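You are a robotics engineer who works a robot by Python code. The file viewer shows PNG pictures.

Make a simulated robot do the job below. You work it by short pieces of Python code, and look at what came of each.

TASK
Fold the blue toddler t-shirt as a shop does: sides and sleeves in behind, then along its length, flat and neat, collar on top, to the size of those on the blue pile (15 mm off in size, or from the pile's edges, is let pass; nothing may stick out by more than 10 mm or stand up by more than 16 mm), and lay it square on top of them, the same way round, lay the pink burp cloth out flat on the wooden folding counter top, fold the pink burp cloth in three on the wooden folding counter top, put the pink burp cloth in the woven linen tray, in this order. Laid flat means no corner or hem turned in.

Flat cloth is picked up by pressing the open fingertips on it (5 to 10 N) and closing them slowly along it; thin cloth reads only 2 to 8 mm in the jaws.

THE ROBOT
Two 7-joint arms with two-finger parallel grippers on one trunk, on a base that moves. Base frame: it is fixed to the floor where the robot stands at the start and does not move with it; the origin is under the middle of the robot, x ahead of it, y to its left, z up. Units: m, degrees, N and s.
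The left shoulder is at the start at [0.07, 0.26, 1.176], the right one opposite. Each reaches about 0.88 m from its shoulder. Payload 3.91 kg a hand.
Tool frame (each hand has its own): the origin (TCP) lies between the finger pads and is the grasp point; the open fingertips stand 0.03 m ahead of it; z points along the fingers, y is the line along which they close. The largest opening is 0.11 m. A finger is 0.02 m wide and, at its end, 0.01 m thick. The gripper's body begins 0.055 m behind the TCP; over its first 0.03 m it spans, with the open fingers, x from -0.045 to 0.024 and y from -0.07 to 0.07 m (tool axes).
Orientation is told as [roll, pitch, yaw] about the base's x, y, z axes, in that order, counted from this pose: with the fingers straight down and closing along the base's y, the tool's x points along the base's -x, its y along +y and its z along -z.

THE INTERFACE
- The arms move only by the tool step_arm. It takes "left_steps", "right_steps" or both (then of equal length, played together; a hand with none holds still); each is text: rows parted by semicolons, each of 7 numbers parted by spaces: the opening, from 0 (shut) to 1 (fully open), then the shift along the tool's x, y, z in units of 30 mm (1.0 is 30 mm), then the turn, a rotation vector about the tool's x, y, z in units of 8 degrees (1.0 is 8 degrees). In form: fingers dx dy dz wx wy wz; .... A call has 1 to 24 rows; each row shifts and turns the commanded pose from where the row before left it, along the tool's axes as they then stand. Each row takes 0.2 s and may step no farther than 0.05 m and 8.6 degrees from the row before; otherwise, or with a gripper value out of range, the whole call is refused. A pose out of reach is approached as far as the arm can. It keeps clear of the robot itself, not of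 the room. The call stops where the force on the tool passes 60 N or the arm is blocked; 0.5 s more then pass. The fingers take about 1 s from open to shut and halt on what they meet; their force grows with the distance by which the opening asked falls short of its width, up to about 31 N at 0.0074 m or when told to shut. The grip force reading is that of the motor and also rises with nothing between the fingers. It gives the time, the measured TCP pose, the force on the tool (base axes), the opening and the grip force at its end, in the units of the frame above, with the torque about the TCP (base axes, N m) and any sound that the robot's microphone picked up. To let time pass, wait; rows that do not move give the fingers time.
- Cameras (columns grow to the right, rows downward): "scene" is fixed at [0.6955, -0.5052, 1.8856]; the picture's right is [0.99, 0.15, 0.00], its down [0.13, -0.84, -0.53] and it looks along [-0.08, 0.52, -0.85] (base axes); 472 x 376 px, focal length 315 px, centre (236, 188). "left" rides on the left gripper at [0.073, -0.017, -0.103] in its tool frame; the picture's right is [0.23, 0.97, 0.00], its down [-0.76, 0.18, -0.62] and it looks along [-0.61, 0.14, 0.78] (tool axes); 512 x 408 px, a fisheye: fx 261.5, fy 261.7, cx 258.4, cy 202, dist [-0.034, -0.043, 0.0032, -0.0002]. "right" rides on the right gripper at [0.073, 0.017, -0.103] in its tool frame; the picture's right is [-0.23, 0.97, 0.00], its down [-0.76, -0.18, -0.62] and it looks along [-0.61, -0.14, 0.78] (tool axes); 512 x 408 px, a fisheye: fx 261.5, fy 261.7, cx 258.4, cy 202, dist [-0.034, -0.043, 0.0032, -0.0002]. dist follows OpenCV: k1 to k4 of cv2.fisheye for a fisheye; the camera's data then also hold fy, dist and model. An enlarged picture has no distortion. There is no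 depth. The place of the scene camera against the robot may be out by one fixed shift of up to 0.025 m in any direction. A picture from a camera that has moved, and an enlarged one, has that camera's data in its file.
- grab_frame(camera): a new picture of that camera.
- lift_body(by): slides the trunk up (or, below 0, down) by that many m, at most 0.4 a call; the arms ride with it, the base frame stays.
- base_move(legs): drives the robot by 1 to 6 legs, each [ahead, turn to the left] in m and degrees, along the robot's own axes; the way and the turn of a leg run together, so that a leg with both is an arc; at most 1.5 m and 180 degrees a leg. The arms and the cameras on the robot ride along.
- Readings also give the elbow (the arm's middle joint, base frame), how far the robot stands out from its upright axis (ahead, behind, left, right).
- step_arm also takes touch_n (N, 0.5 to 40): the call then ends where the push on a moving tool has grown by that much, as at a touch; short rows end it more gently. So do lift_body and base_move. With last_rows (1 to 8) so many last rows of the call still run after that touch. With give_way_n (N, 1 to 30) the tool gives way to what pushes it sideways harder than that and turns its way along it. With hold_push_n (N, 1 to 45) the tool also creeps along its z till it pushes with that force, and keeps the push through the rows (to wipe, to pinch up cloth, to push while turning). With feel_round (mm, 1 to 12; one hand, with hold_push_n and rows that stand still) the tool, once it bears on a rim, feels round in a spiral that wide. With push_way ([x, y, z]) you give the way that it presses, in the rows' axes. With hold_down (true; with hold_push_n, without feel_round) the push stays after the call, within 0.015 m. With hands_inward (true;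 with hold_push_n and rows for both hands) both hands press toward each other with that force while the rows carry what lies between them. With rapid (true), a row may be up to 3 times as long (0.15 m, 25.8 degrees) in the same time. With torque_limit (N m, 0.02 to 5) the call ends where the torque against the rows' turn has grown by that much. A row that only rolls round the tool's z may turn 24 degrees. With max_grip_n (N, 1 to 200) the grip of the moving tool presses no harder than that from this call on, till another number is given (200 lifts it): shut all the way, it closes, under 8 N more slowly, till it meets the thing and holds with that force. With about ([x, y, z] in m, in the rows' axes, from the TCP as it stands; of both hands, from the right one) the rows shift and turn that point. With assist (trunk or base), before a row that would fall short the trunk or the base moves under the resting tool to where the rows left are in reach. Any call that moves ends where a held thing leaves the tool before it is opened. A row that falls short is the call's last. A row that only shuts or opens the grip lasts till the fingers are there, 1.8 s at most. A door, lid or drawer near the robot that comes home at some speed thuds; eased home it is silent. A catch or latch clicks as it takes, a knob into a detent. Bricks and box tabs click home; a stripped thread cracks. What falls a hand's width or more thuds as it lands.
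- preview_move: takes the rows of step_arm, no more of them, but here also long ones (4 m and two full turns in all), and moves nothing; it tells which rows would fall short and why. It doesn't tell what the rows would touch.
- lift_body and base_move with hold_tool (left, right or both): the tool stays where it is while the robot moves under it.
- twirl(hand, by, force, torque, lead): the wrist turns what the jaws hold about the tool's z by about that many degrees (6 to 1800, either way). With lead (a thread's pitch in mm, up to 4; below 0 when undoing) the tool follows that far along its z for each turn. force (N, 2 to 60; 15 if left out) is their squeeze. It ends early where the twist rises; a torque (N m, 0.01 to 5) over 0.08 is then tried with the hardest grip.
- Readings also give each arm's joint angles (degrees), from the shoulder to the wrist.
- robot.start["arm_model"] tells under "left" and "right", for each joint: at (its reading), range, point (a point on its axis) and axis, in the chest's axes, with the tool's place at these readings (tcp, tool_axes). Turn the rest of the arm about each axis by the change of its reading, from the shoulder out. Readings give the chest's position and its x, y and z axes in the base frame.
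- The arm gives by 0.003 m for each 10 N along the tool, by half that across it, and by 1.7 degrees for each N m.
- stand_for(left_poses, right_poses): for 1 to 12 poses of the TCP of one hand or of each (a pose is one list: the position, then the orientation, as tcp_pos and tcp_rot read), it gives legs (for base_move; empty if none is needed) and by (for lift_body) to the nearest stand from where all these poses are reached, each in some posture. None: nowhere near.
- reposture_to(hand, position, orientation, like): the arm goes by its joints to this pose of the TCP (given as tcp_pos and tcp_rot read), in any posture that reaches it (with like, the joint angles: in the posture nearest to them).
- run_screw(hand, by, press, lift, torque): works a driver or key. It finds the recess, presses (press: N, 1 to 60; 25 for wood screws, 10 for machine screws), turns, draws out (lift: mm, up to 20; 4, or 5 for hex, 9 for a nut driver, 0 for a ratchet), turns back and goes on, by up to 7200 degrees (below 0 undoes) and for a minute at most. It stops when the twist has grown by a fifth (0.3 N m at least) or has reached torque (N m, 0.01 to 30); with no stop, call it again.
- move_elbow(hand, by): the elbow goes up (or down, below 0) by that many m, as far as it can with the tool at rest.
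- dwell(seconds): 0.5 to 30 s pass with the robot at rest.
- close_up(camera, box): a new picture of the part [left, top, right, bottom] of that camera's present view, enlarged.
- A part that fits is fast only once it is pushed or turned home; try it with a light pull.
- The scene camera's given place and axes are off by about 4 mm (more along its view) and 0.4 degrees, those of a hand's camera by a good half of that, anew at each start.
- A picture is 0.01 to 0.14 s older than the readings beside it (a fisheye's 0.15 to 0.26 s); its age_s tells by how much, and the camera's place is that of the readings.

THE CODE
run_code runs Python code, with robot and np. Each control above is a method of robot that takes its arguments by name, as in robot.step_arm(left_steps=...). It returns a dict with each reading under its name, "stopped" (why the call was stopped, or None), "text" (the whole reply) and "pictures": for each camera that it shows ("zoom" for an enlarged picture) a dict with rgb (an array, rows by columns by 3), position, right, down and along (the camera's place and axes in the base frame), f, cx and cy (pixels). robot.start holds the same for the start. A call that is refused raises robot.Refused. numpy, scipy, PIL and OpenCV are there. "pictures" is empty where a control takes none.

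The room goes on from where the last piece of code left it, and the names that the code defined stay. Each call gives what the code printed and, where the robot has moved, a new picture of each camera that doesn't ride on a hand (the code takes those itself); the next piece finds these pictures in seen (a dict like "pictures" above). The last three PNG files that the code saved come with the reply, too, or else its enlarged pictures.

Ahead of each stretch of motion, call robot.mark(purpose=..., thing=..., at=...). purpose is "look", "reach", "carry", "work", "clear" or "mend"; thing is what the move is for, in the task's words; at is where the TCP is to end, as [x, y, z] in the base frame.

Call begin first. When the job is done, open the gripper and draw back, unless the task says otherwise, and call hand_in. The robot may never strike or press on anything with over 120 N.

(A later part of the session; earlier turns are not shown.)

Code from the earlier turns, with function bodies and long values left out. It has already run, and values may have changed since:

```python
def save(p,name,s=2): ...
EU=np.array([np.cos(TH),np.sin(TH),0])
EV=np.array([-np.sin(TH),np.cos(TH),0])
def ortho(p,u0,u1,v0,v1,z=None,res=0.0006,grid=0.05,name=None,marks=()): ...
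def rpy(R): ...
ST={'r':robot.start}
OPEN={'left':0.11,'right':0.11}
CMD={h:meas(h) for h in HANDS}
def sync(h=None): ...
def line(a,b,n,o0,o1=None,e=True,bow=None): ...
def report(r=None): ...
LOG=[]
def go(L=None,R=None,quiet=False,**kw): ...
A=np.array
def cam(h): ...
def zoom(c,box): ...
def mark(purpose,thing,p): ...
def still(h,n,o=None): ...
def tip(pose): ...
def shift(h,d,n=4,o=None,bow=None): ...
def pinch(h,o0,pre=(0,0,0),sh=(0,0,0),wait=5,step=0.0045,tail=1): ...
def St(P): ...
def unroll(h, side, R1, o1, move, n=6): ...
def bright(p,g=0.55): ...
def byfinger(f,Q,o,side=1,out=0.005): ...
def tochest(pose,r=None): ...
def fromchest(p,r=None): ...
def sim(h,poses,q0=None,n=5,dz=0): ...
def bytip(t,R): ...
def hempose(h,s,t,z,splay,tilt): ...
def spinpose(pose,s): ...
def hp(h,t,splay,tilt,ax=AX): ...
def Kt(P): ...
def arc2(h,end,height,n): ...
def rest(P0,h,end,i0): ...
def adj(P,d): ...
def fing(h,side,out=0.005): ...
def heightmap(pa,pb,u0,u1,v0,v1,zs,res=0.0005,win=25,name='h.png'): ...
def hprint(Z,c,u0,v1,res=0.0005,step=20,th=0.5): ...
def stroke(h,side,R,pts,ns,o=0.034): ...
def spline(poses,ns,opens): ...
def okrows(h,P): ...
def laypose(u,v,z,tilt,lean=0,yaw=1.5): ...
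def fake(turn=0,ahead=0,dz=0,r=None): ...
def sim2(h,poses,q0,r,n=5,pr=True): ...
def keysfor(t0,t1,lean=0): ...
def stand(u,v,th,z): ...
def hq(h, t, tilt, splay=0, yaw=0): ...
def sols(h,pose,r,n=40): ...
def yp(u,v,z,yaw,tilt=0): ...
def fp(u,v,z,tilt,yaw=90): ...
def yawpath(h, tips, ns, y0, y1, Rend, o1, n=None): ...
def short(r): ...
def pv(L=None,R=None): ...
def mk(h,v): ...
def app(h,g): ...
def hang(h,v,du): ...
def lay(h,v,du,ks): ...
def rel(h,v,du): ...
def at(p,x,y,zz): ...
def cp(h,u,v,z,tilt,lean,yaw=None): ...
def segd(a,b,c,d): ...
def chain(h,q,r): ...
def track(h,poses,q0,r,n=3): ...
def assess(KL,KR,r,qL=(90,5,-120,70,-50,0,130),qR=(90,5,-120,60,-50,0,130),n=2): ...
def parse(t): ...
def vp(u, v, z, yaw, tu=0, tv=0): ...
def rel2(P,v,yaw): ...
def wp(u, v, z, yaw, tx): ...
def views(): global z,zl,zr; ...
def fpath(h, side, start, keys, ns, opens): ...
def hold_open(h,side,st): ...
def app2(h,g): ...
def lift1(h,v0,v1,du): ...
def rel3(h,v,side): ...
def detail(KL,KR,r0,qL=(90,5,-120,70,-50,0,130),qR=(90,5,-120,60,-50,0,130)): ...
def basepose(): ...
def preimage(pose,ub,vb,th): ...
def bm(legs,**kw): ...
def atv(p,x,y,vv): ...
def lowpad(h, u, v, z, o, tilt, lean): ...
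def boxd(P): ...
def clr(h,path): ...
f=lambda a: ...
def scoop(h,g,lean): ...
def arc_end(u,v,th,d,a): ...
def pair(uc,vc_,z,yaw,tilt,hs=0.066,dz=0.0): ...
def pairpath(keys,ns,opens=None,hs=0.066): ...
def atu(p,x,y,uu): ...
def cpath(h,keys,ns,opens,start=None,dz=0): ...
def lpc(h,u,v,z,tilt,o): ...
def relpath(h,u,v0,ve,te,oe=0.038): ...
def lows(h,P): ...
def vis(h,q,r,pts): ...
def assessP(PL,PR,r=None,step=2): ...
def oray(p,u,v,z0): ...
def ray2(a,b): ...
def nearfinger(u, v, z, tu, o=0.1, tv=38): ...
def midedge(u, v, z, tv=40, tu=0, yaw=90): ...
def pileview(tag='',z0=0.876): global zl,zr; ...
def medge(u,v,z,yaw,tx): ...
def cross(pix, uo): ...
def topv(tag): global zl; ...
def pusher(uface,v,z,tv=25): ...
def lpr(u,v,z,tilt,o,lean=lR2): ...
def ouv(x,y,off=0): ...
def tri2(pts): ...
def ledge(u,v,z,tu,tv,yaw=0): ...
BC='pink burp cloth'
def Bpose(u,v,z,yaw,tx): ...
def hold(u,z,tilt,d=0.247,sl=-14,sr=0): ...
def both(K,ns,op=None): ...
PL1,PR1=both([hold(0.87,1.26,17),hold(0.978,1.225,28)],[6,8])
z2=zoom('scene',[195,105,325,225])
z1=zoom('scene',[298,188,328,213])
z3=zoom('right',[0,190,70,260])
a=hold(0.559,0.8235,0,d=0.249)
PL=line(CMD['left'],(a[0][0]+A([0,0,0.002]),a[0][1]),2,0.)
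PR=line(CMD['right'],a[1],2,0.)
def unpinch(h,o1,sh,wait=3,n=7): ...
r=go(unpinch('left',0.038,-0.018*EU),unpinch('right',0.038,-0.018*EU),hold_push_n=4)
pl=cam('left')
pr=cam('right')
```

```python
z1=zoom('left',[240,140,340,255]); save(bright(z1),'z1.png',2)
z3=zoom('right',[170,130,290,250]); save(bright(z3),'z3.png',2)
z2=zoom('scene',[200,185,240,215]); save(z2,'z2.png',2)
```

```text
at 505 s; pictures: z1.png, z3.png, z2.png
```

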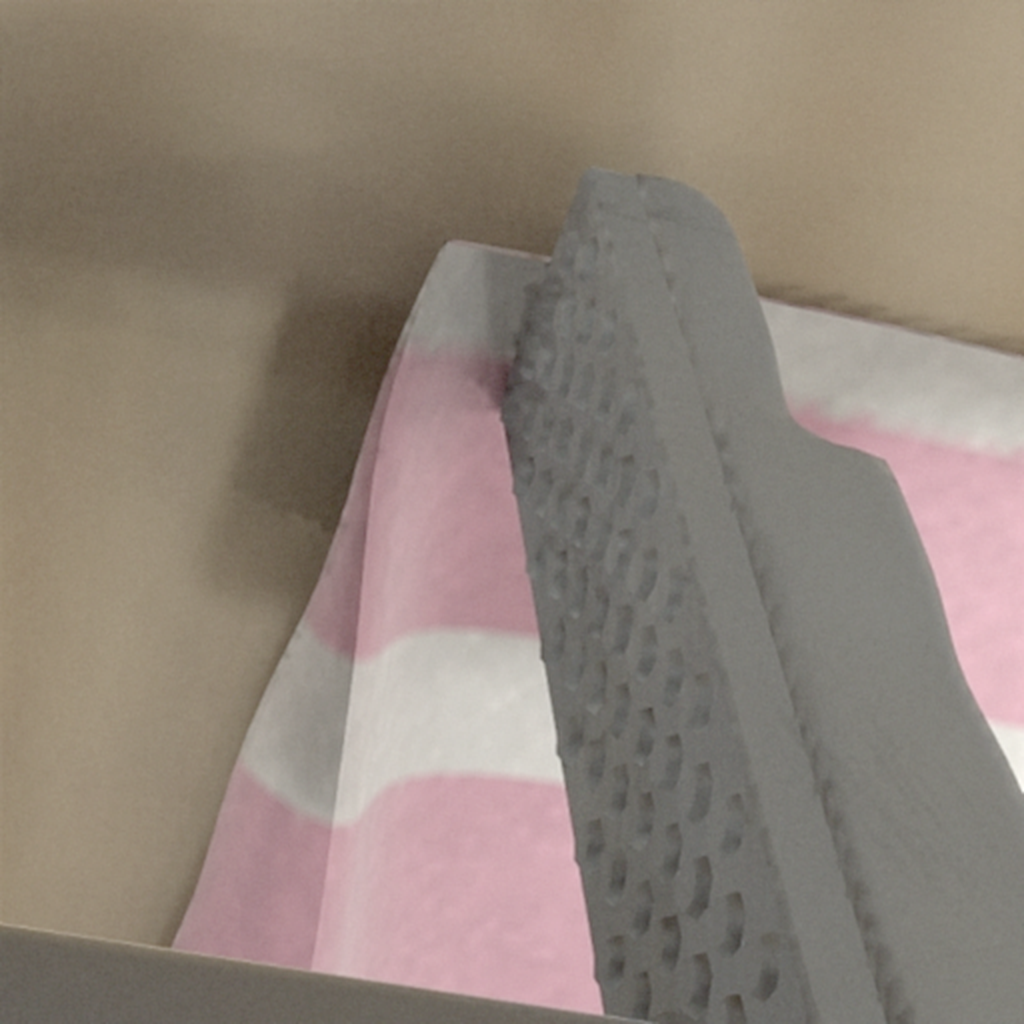

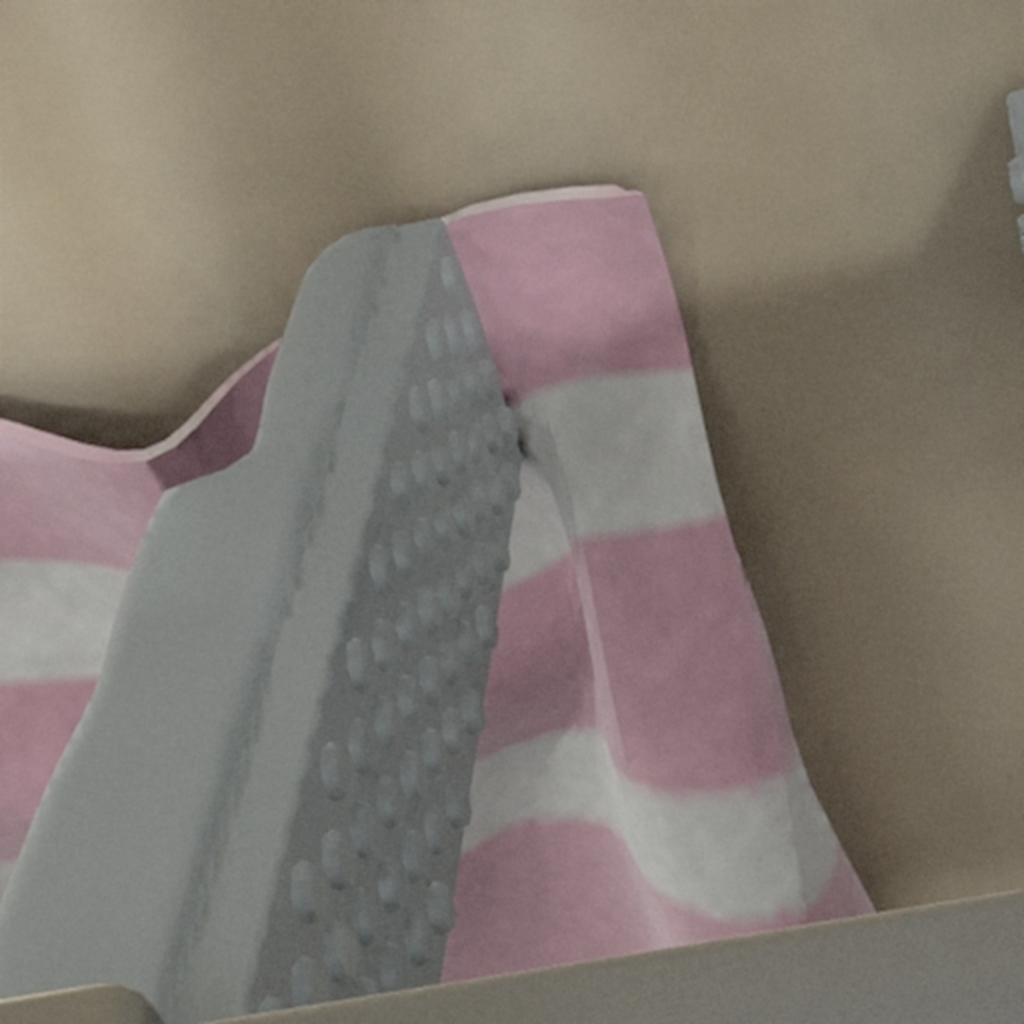

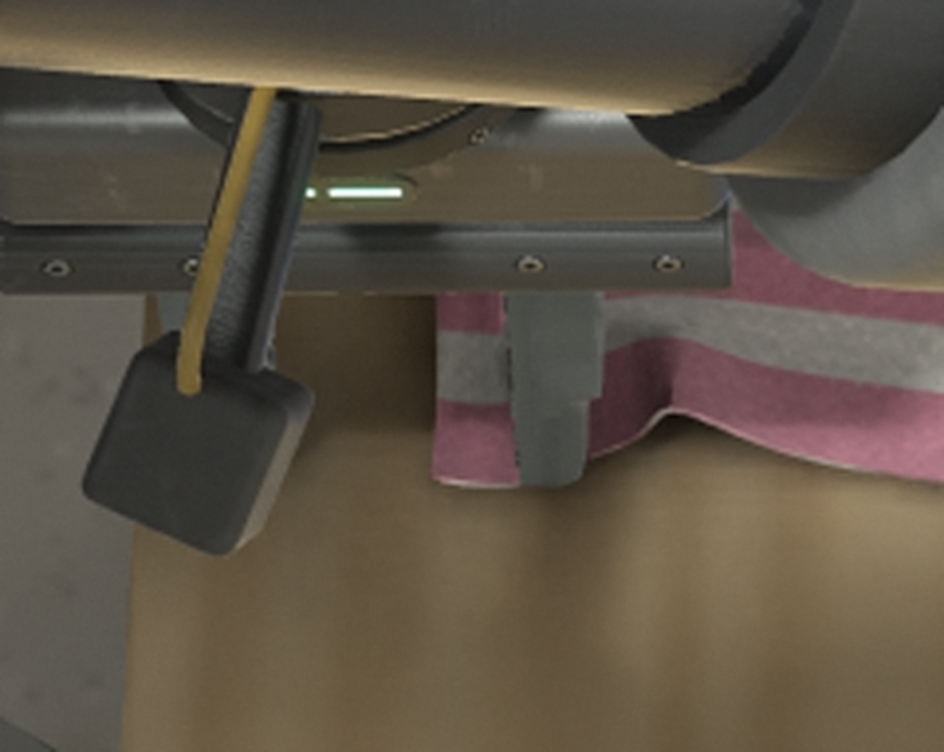

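```python
sync(); OPEN['left']=0.038; OPEN['right']=0.038
mark('work',BC,CMD['right'][0]-0.014*EU)
r=go(shift('left',0.009*EU,4),shift('right',-0.014*EU-0.003*EV,4),hold_push_n=4)
z1=zoom('left',[220,140,360,255]); save(bright(z1),'z1.png',2)
z3=zoom('right',[150,130,290,250]); save(bright(z3),'z3.png',2)
```

```text
t 506.0 stopped None
left uvz [0.5466 0.2291 0.8538] rot [0.1, 13.8, -81.7] err [-2.4  0.1  0.2] F [-1.1  0.8  5.2] open 0.0378 grip 0.1 elbow [0.64 0.34 1.24] q [73.2, 3.4, -132.3, 109.9, -68.9, -27.8, 102.0]
right uvz [ 0.5261 -0.0158  0.8525] rot [-0.4, -0.2, 98.6] err [0.  0.1 0.1] F [1.  1.2 3.4] open 0.0385 grip 0.6 elbow [ 0.7  -0.16  1.2 ] q [67.1, 1.4, -126.2, 113.8, -64.8, -35.8, 120.1]
at 506 s; pictures: scene, z1.png, z3.png
```

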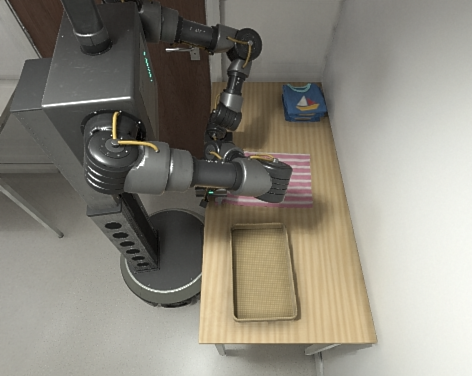

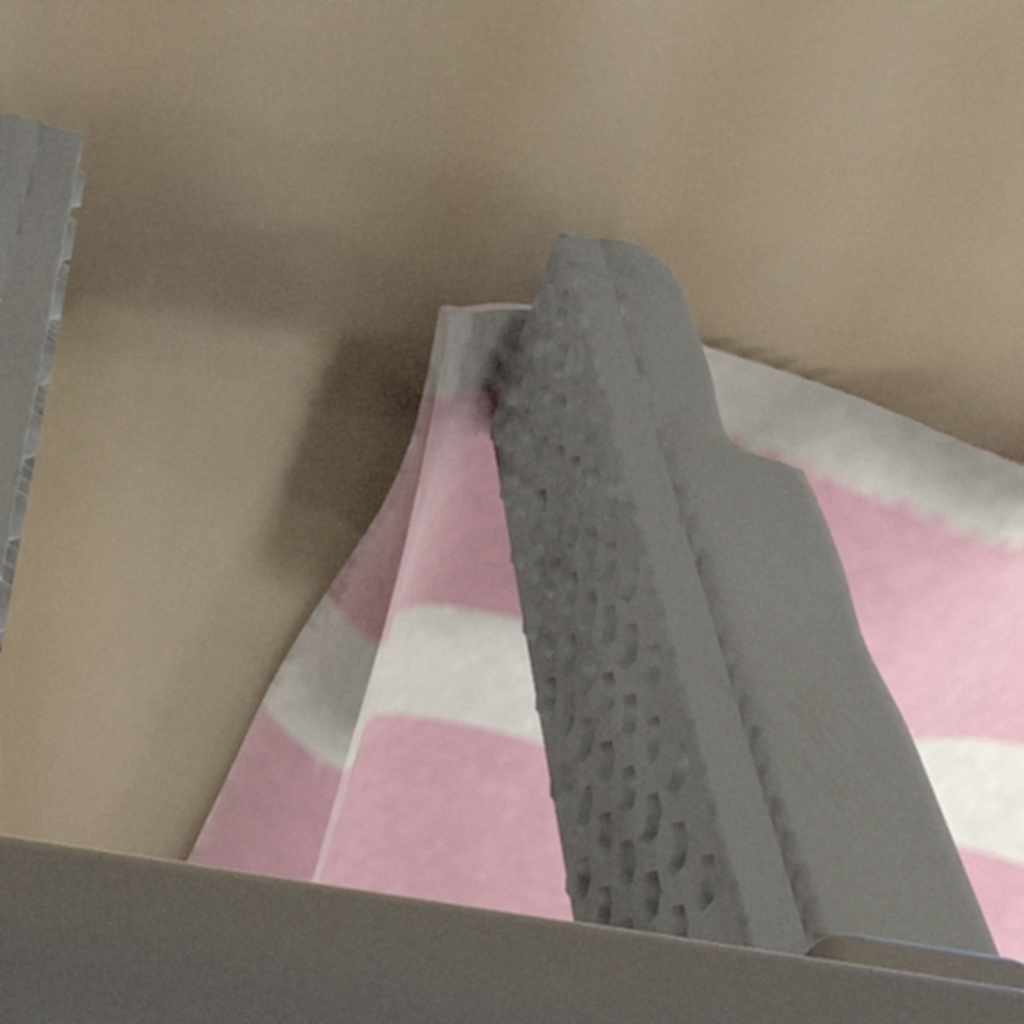

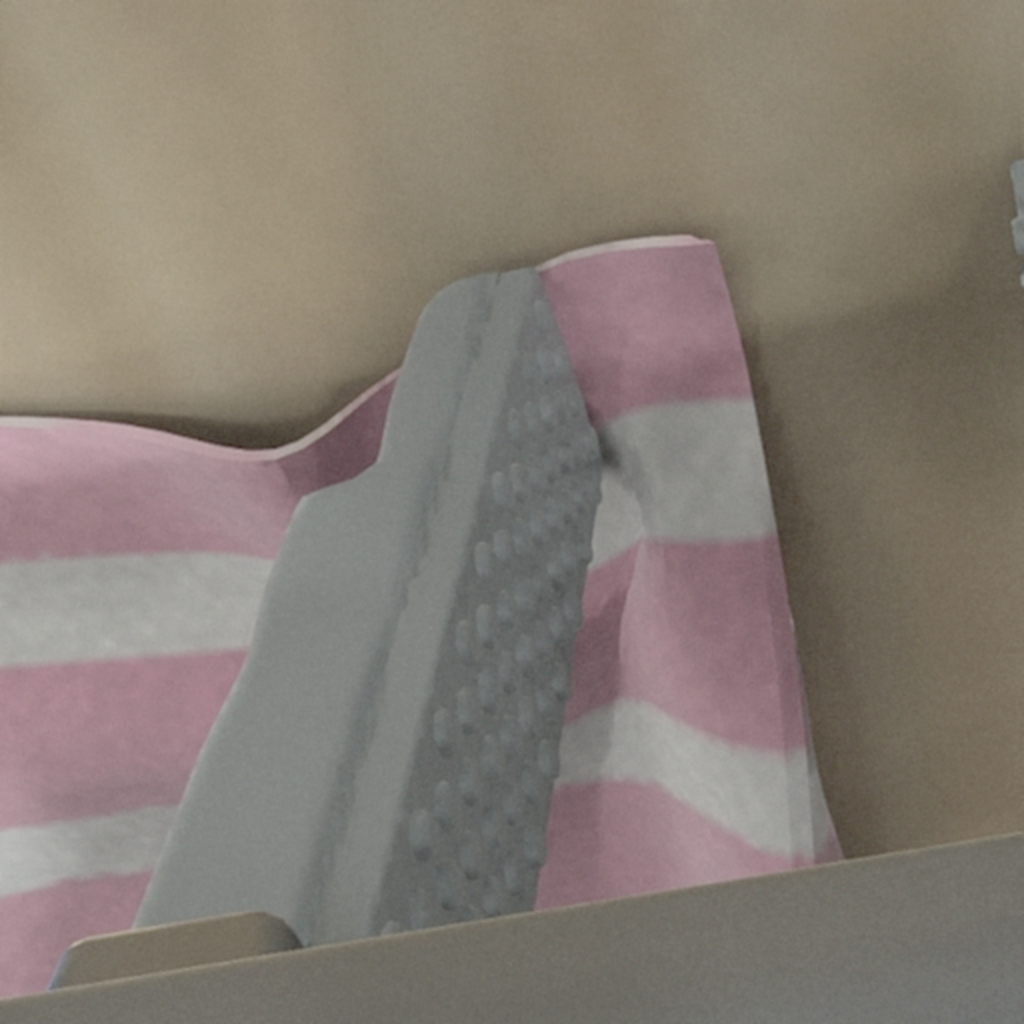

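```python
sync(); OPEN['left']=0.038; OPEN['right']=0.038
mark('clear',BC,CMD['right'][0]+A([0,0,0.045]))
go(shift('left',A([0,0,0.045]),4),shift('right',A([0,0,0.045]),4))
z1=zoom('left',[210,110,370,255]); save(bright(z1),'z1.png',2)
z3=zoom('right',[150,100,310,250]); save(bright(z3),'z3.png',2)
z2=zoom('scene',[200,185,240,215]); save(z2,'z2.png',2)
```

```text
t 507.3 stopped None
left uvz [0.5483 0.229  0.8972] rot [0.1, 13.8, -81.6] err [ 1.7 -0.1 -1.6] F [ 0.1  0.3 -0.2] open 0.0379 grip 0.1 elbow [0.65 0.34 1.27] q [78.1, 3.6, -129.6, 117.5, -72.9, -24.9, 108.1]
right uvz [ 0.5261 -0.0165  0.8967] rot [-0.2, -0.1, 98.6] err [-0.  -0.7 -0.8] F [0.3 0.6 0.5] open 0.0384 grip 0.0 elbow [ 0.71 -0.15  1.24] q [72.0, 0.3, -123.5, 121.6, -70.2, -32.9, 129.2]
at 507 s; pictures: scene, z1.png, z3.png, z2.png
```

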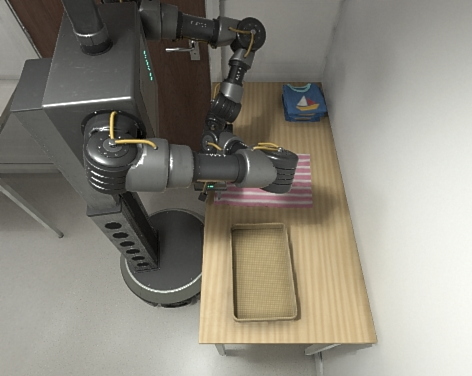

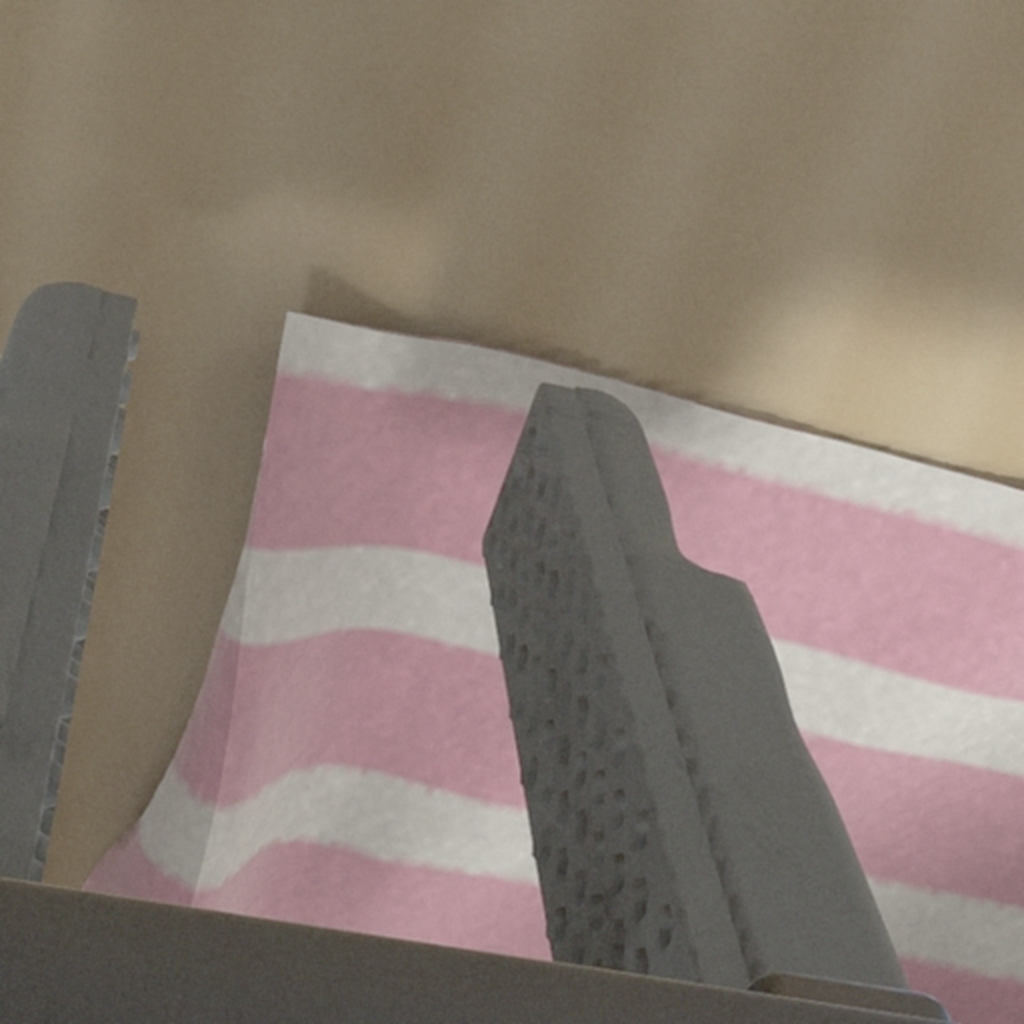

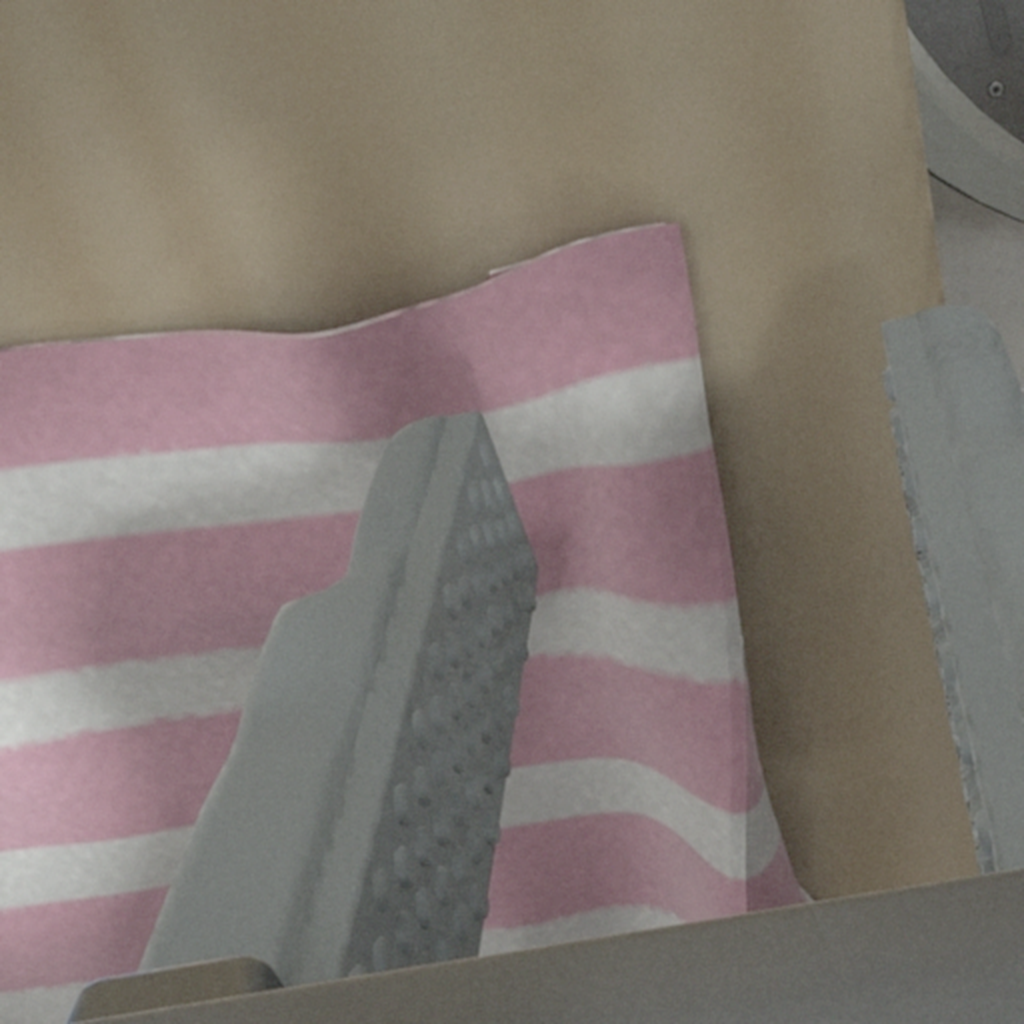

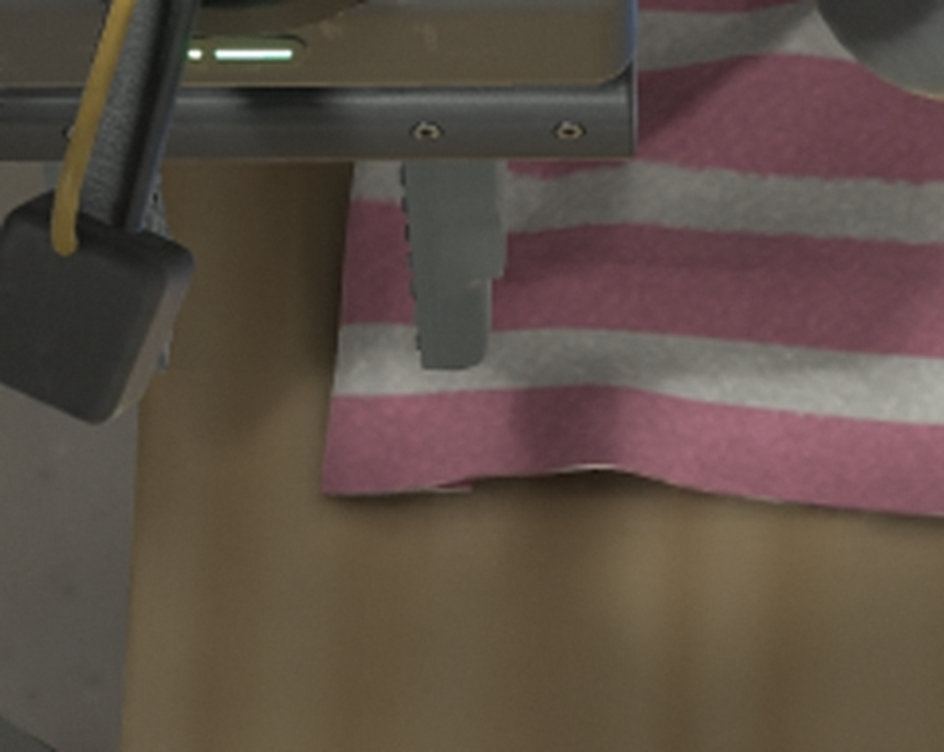

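```python
print('stub tip',at(z3,492,272,0.822),'fold',at(z3,678,225,0.824),'edge',at(z3,908,30,0.821),at(z3,940,290,0.821))
print('left corner',at(z1,288,313,0.827),at(z1,85,887,0.822))
zz=zoom('scene',[195,105,325,225]); ortho(zz,0.48,1.0,-0.08,0.30,z=0.823,res=0.0005,grid=0.05,name='o1.png')
```

```text
stub tip [ 0.551 -0.023  0.822] fold [ 0.527 -0.024  0.824] edge [ 0.497 -0.039  0.821] [ 0.497 -0.008  0.821]
left corner [0.547 0.238 0.827] [0.536 0.146 0.822]
at 507 s; pictures: o1.png
```

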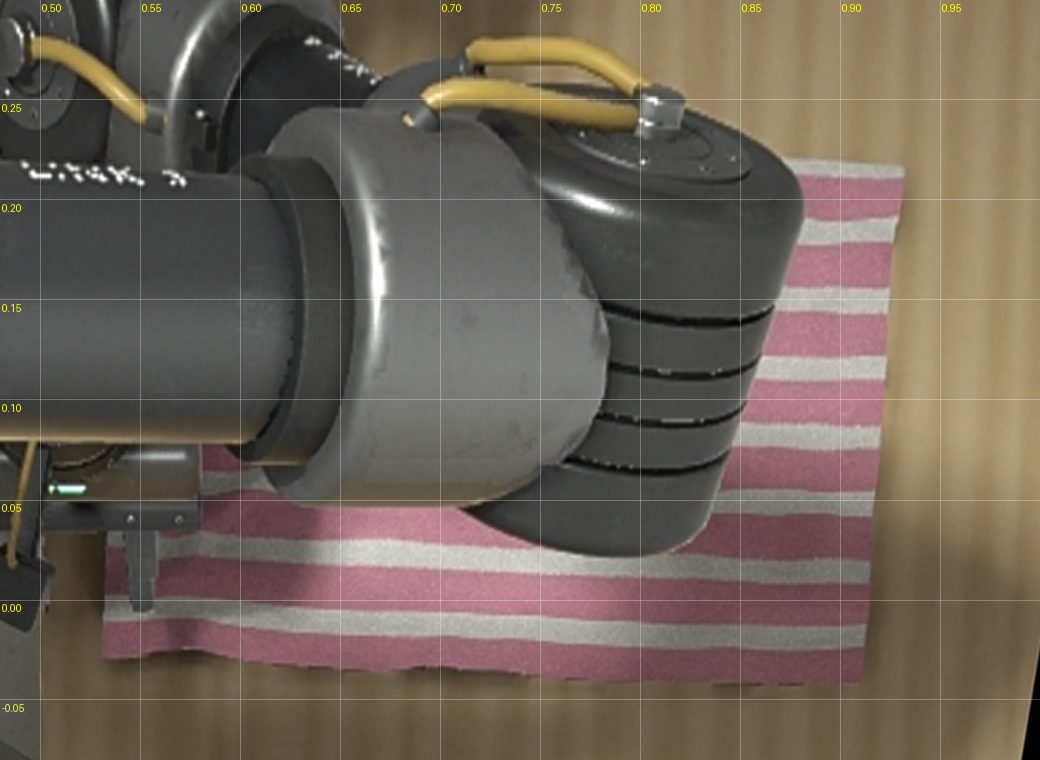

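```python
sync()
Lq=hq('left',(0.604,0.218,0.827),0,0); Rq=hq('right',(0.60,-0.004,0.827),0,0)
mark('mend',BC,Rq[0]-0.066*EU)
PL=spline([CMD['left'],hq('left',(0.595,0.22,0.85),0,-3),Lq],[4,3],[0.038]*3); PR=spline([CMD['right'],hq('right',(0.59,-0.006,0.85),0,0),Rq],[4,3],[0.038]*3)
assessP(PL,PR)
go(PL,PR,quiet=True)
r=go(still('left',4)+shift('left',-0.066*EU,8),still('right',4)+shift('right',-0.066*EU,8),hold_push_n=4)
z1=zoom('left',[150,110,370,255]); save(bright(z1),'z1.png',2)
z3=zoom('right',[150,100,370,250]); save(bright(z3),'z3.png',2)
z2=zoom('scene',[185,150,325,225]); save(z2,'z2.png',2)
```

```text
{'eL': 0.0, 'eR': 0.0, 'mL': 14.0, 'mR': 18.0, 'd': 0.039, 'wall': 0.207} end q [  73.   16. -122.  106.  -59.  -25.   80.] [  72.    5. -122.  106.  -62.  -27.  108.] elbows [0.62 0.42 1.25] [ 0.71 -0.18  1.23]
t 512.0 stopped None
left uvz [0.5384 0.2175 0.8517] rot [0.1, 0.1, -81.4] err [ 0.4 -0.5 -5.3] F [1.1 0.1 3.4] open 0.0379 grip 0.0 elbow [0.62 0.41 1.23] q [71.1, 15.1, -127.8, 114.7, -56.9, -33.8, 87.5]
right uvz [ 0.5344 -0.0037  0.8517] rot [-0.1, 0.0, 98.7] err [ 0.4  0.3 -5.3] F [1.2 0.3 4. ] open 0.0384 grip 0.0 elbow [ 0.7  -0.16  1.2 ] q [66.7, 1.2, -123.7, 111.3, -66.1, -33.9, 118.1]
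at 512 s; pictures: scene, z1.png, z3.png, z2.png
```

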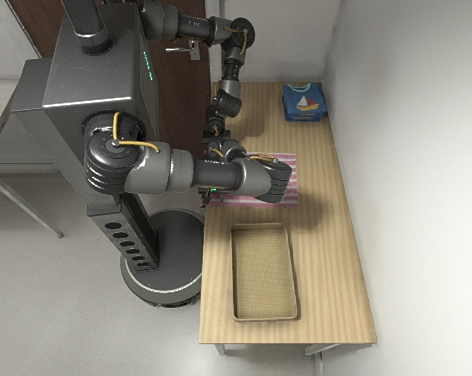

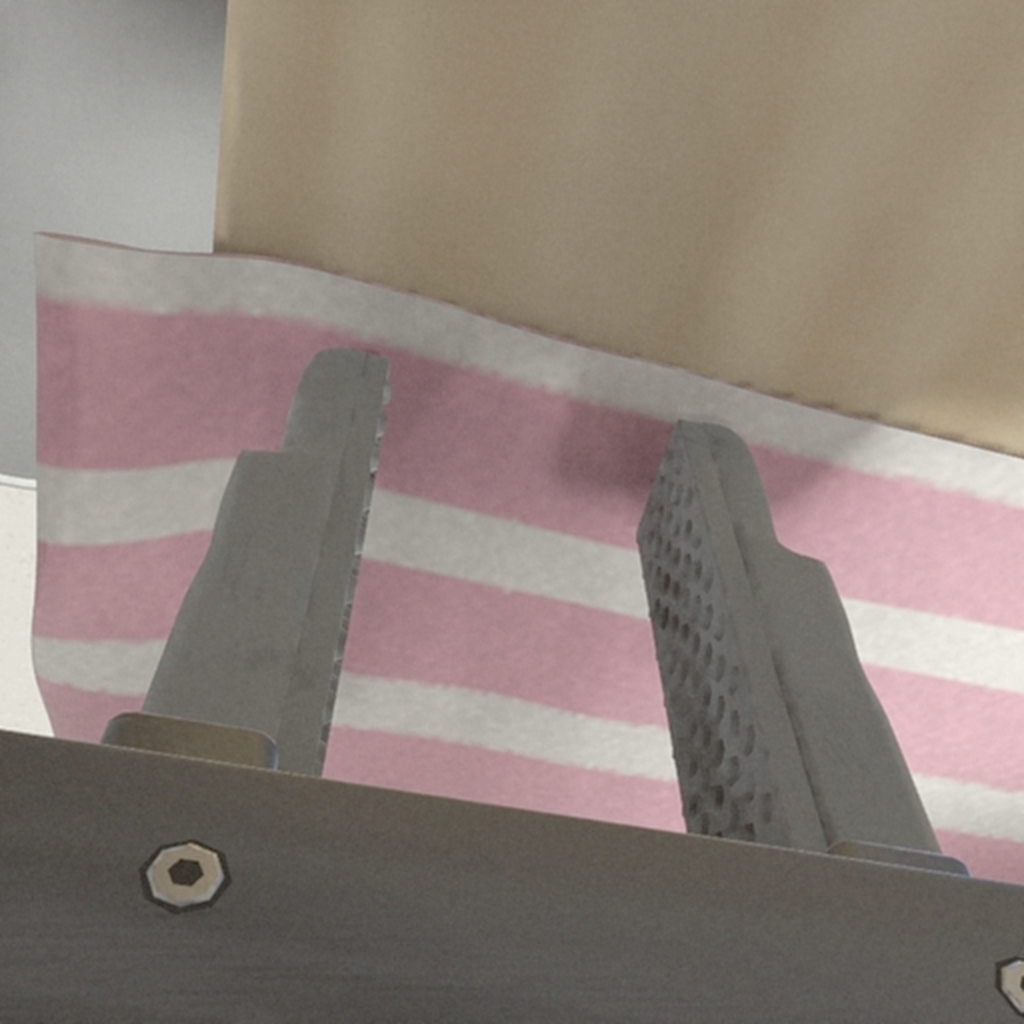

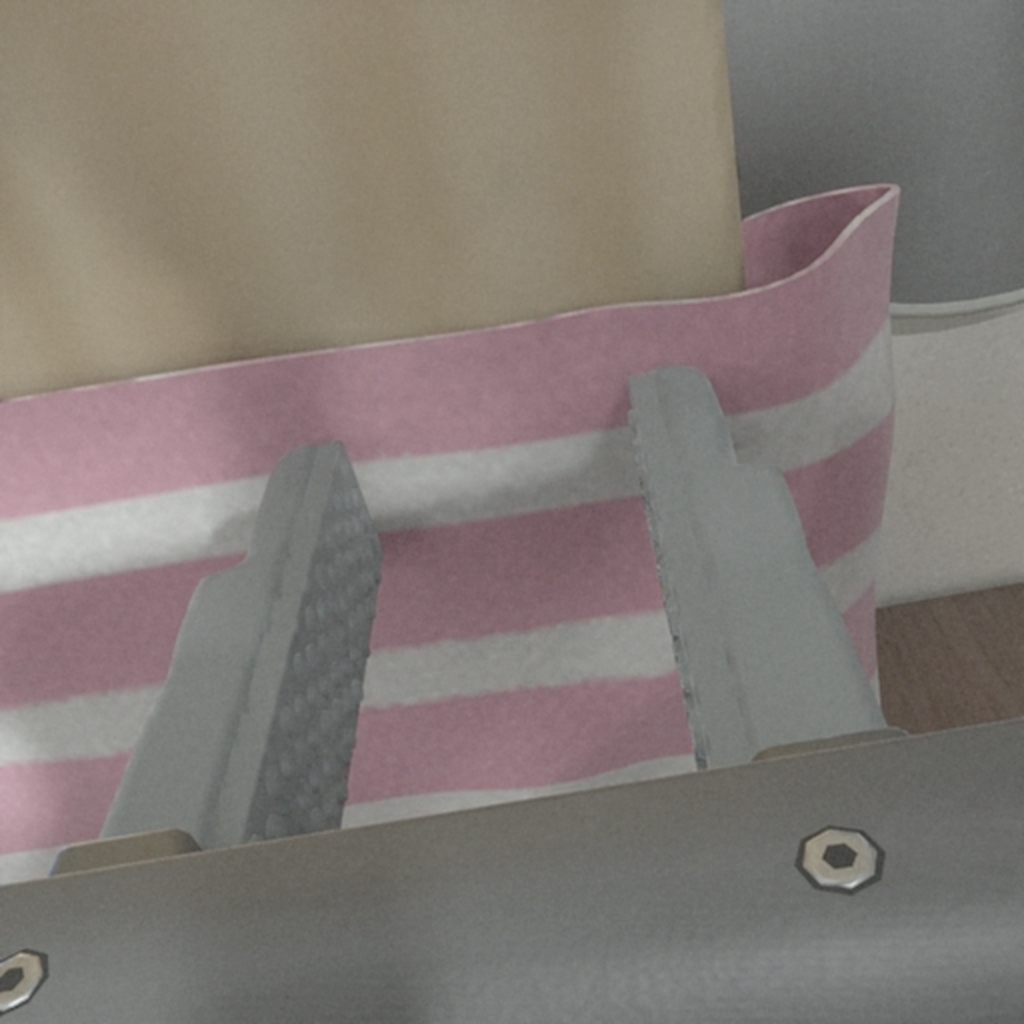

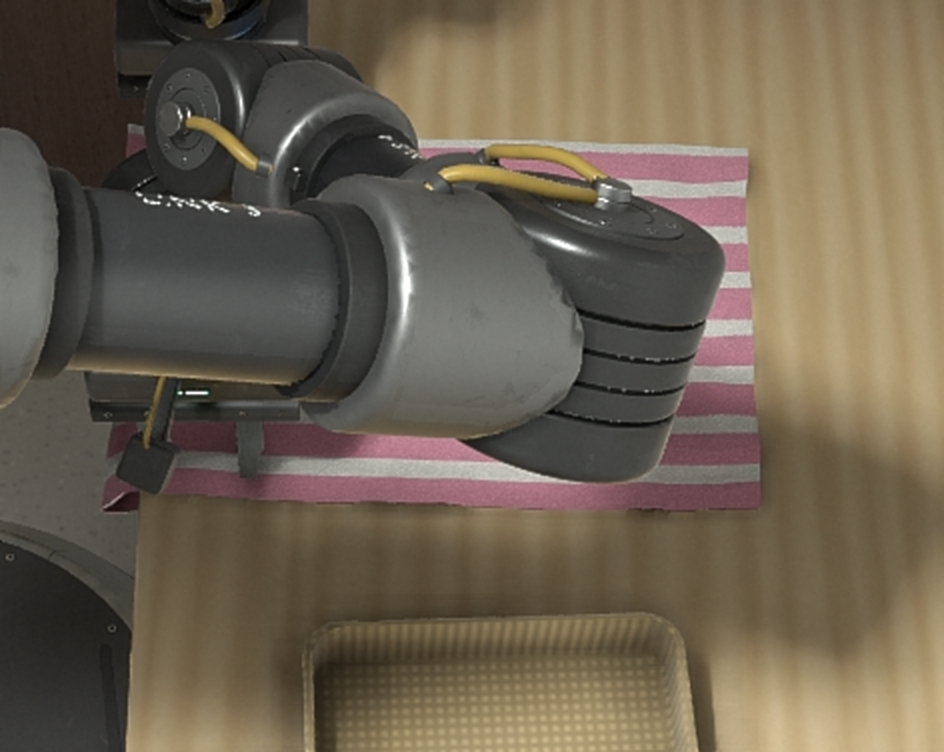

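```python
ortho(z2,0.45,0.95,-0.08,0.30,z=0.823,res=0.0005,grid=0.05,name='o1.png')
for cz in(1.367,1.30,1.25,1.20,1.15):
    r0=stand(0.255,0.024,8.14,cz)
    for uf,tl in((0.82,0),(0.90,0),(0.90,3)):
        KL=[hq('left',(0.54,0.218,0.822),0),hq('left',(0.7,0.218,0.95),0),hq('left',(uf,0.218,0.822),tl)]
        KR=[hq('right',(0.54,-0.017,0.822),0),hq('right',(0.7,-0.017,0.95),0),hq('right',(uf,-0.017,0.822),tl)]
        s_,a,b=assess(KL,KR,r0); print(cz,uf,tl,{k:float(v) for k,v in s_.items()},np.round(a[0][0]),np.round(a[-1][0]),np.round(b[0][0]))
```

```text
1.367 0.82 0 {'eL': 0.0, 'eR': 0.0, 'mL': 21.0, 'mR': 19.0, 'd': 0.109, 'wall': 0.144} [  68.   18. -123.  114.  -61.  -34.   86.] [  73.   -0. -122.   46.  -56.    8.   46.] [  68.    3. -125.  112.  -65.  -34.  116.]
1.367 0.9 0 {'eL': 0.0355, 'eR': 0.0, 'mL': 0.0, 'mR': 6.0, 'd': 0.076, 'wall': 0.064} [  68.   18. -123.  114.  -61.  -34.   86.] [  67.  -15. -147.    7.  -47.   43.   47.] [  68.    3. -125.  112.  -65.  -34.  116.]
1.367 0.9 3 {'eL': 0.0229, 'eR': 0.0001, 'mL': 0.0, 'mR': 18.0, 'd': 0.085, 'wall': 0.069} [  68.   18. -123.  114.  -61.  -34.   86.] [  66.  -16. -147.    6.  -46.   40.   46.] [  68.    3. -125.  112.  -65.  -34.  116.]
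1.3 0.82 0 {'eL': 0.0, 'eR': 0.0, 'mL': 18.0, 'mR': 19.0, 'd': 0.096, 'wall': 0.144} [  80.   15. -125.  126.  -63.  -30.   99.] [  83.    3. -123.   61.  -57.    9.   54.] [  79.   -1. -126.  124.  -65.  -28.  130.]
1.3 0.9 0 {'eL': 0.0088, 'eR': 0.0, 'mL': 0.0, 'mR': 19.0, 'd': 0.078, 'wall': 0.064} [  80.   15. -125.  126.  -63.  -30.   99.] [  74.  -15. -147.   13.  -53.   44.   44.] [  79.   -1. -126.  124.  -65.  -28.  130.]
1.3 0.9 3 {'eL': 0.0001, 'eR': 0.0, 'mL': 7.0, 'mR': 19.0, 'd': 0.088, 'wall': 0.069} [  80.   15. -125.  126.  -63.  -30.   99.] [  77.  -12. -140.   22.  -52.   34.   45.] [  79.   -1. -126.  124.  -65.  -28.  130.]
1.25 0.82 0 {'eL': 0.0, 'eR': 0.0, 'mL': 11.0, 'mR': 13.0, 'd': 0.093, 'wall': 0.144} [  88.   13. -126.  133.  -63.  -25.  106.] [  90.    5. -123.   69.  -58.   11.   59.] [  88.   -3. -125.  131.  -64.  -24.  138.]
1.25 0.9 0 {'eL': 0.0001, 'eR': 0.0, 'mL': 7.0, 'mR': 13.0, 'd': 0.08, 'wall': 0.064} [  88.   13. -126.  133.  -63.  -25.  106.] [  83.  -12. -140.   25.  -57.   38.   44.] [  88.   -3. -125.  131.  -64.  -24.  138.]
1.25 0.9 3 {'eL': 0.0001, 'eR': 0.0, 'mL': 11.0, 'mR': 13.0, 'd': 0.093, 'wall': 0.069} [  88.   13. -126.  133.  -63.  -25.  106.] [  85.   -7. -129.   36.  -58.   25.   44.] [  88.   -3. -125.  131.  -64.  -24.  138.]
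1.2 0.82 0 {'eL': 0.0002, 'eR': 0.0001, 'mL': 5.0, 'mR': 7.0, 'd': 0.096, 'wall': 0.144} [  99.   10. -128.  139.  -58.  -20.  112.] [  96.    6. -124.   74.  -59.   15.   63.] [  98.   -5. -123.  137.  -61.  -18.  143.]
1.2 0.9 0 {'eL': 0.0002, 'eR': 0.0001, 'mL': 5.0, 'mR': 7.0, 'd': 0.084, 'wall': 0.064} [  99.   10. -128.  139.  -58.  -20.  112.] [  90.   -8. -133.   36.  -62.   34.   44.] [  98.   -5. -123.  137.  -61.  -18.  143.]
1.2 0.9 3 {'eL': 0.0002, 'eR': 0.0001, 'mL': 5.0, 'mR': 7.0, 'd': 0.096, 'wall': 0.069} [  99.   10. -128.  139.  -58.  -20.  112.] [  92.   -4. -128.   45.  -60.   25.   48.] [  98.   -5. -123.  137.  -61.  -18.  143.]
1.15 0.82 0 {'eL': 0.0, 'eR': 0.0, 'mL': 1.0, 'mR': 3.0, 'd': 0.103, 'wall': 0.144} [ 116.    3. -138.  143.  -40.  -15.  113.] [ 103.    6. -125.   78.  -59.   19.   65.] [ 115.  -10. -128.  141.  -43.  -13.  145.]
1.15 0.9 0 {'eL': 0.0001, 'eR': 0.0, 'mL': 1.0, 'mR': 3.0, 'd': 0.084, 'wall': 0.064} [ 116.    3. -138.  143.  -40.  -15.  113.] [  97.   -6. -132.   43.  -63.   35.   47.] [ 115.  -10. -128.  141.  -43.  -13.  145.]
1.15 0.9 3 {'eL': 0.0, 'eR': 0.0, 'mL': 1.0, 'mR': 3.0, 'd': 0.095, 'wall': 0.069} [ 116.    3. -138.  143.  -40.  -15.  113.] [  98.   -3. -129.   51.  -60.   28.   51.] [ 115.  -10. -128.  141.  -43.  -13.  145.]
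at 512 s; pictures: o1.png
```

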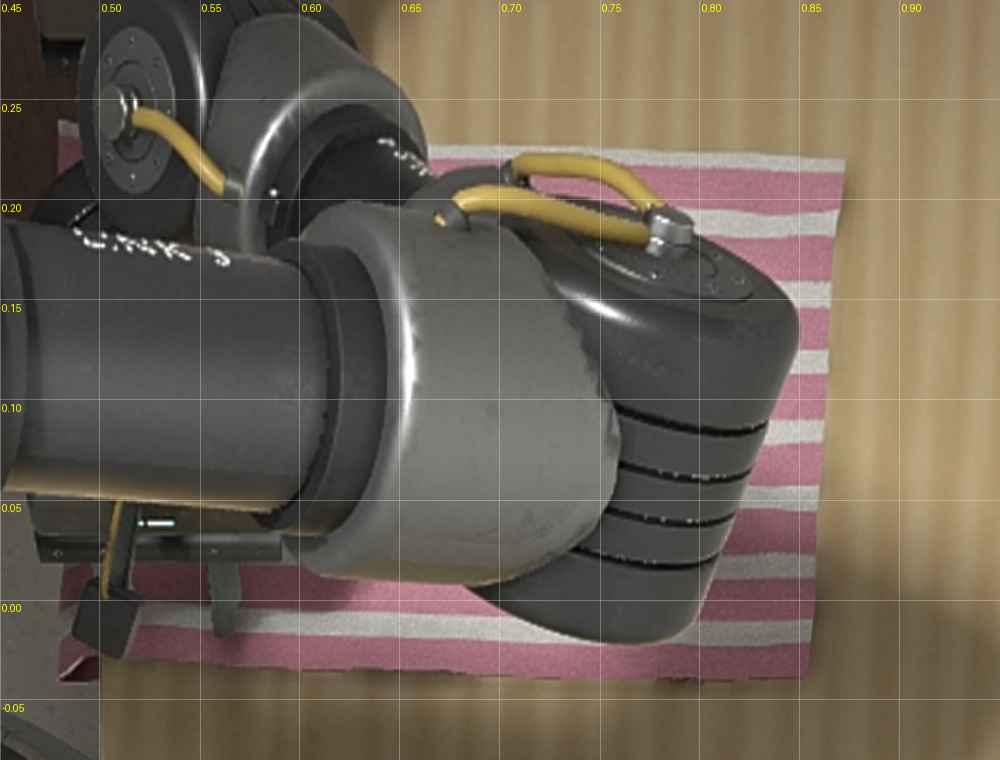

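```python
sync(); OPEN['left']=0.038; OPEN['right']=0.038
La,Ra=hq('left',(0.828,0.197,0.975),0),hq('right',(0.812,-0.018,0.975),0)
mark('mend',BC,hq('right',(0.888,-0.010,0.822),0)[0])
PL=spline([CMD['left'],hq('left',(0.55,0.217,0.86),0),La],[3,10],[0.038]*3); PR=spline([CMD['right'],hq('right',(0.546,-0.004,0.86),0),Ra],[3,10],[0.038]*3)
print(okrows('left',PL))
go(PL,PR,quiet=True)
r=robot.lift_body(by=-0.127); ST['r']=r; LOG.append(r['text']); sync(); report()
pl=cam('left'); pr=cam('right')
a1=ortho(pl,0.76,0.92,0.14,0.26,z=0.823,res=0.0003,grid=0.02,name='t1.png'); a2=ortho(pr,0.76,0.92,-0.08,0.04,z=0.823,res=0.0003,grid=0.02,name='t2.png')
z2=zoom('scene',[185,150,325,225]); save(z2,'z2.png',2)
```

```text
(np.float64(0.0395), np.float64(0.05))
t 517.6 stopped None
left uvz [0.8281 0.1986 0.8766] rot [-0.2, 0.1, -81.4] err [0. 0. 0.] F [-0.3  0.3 -0.2] open 0.0379 grip 0.0 elbow [0.66 0.34 1.23] q [91.0, 3.5, -116.7, 67.0, -65.8, 11.1, 57.3]
right uvz [ 0.8117 -0.0186  0.8771] rot [0.1, 0.0, 98.6] err [0. 0. 0.] F [-0.   0.5  0.7] open 0.0384 grip 0.0 elbow [ 0.74 -0.22  1.24] q [91.4, 12.4, -114.0, 85.2, -66.4, 3.4, 81.5]
at 518 s; pictures: scene, t1.png, t2.png, z2.png
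```

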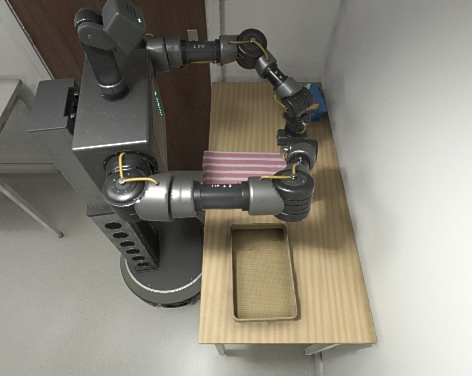

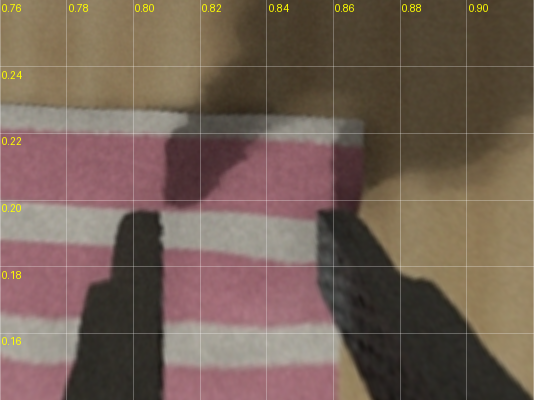

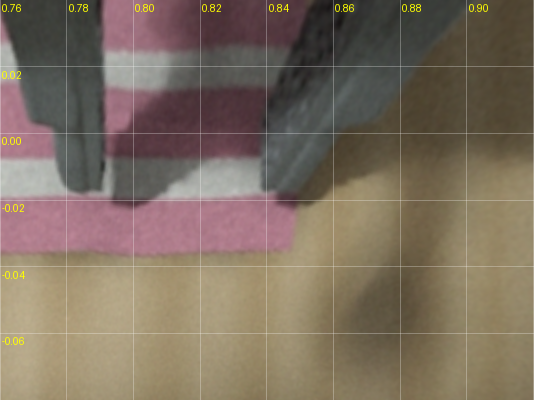

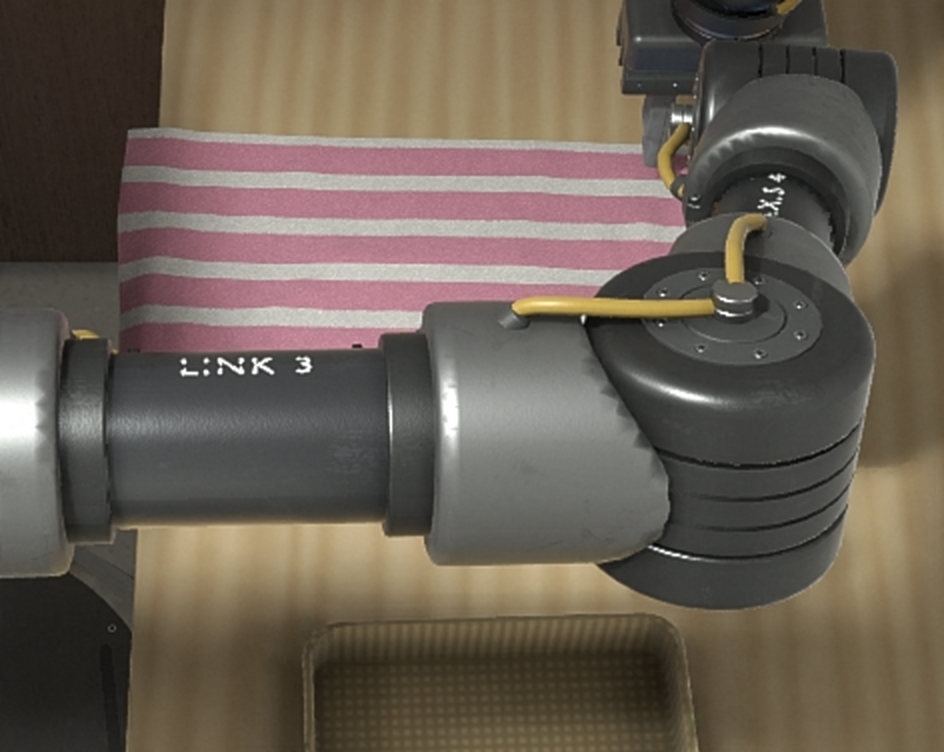

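```python
go(line(CMD['left'],hq('left',(0.829,0.205,0.826),0),3,0.038),line(CMD['right'],hq('right',(0.811,-0.018,0.826),0),3,0.038),quiet=True)
r=go(still('left',4)+shift('left',0.057*EU+0.010*EV,9),still('right',4)+shift('right',0.078*EU+0.008*EV,9),hold_push_n=4)
z2=zoom('scene',[185,140,325,225]); save(z2,'z2.png',2)
pl=cam('left'); pr=cam('right')
save(np.hstack([bright(pl),bright(pr)]),'lr.png',1.6)
z3=zoom('right',[430,120,512,210]); save(bright(z3),'z3.png',1.5)
```

```text
t 521.5 stopped None
left uvz [0.8857 0.2146 0.852 ] rot [-0.2, 0.1, -81.4] err [-0.3 -0.4 -4. ] F [-1.6  0.3  3.8] open 0.0379 grip 0.0 elbow [0.66 0.27 1.19] q [85.8, -7.1, -127.2, 36.0, -63.2, 26.1, 42.5]
right uvz [ 0.8888 -0.0102  0.852 ] rot [0.1, -0.1, 98.6] err [-0.2 -0.2 -4. ] F [-1.2  0.7  4.6] open 0.0384 grip 0.1 elbow [ 0.74 -0.17  1.21] q [87.7, 3.8, -118.8, 56.2, -64.1, 13.7, 64.5]
at 522 s; pictures: scene, z2.png, lr.png, z3.png
```

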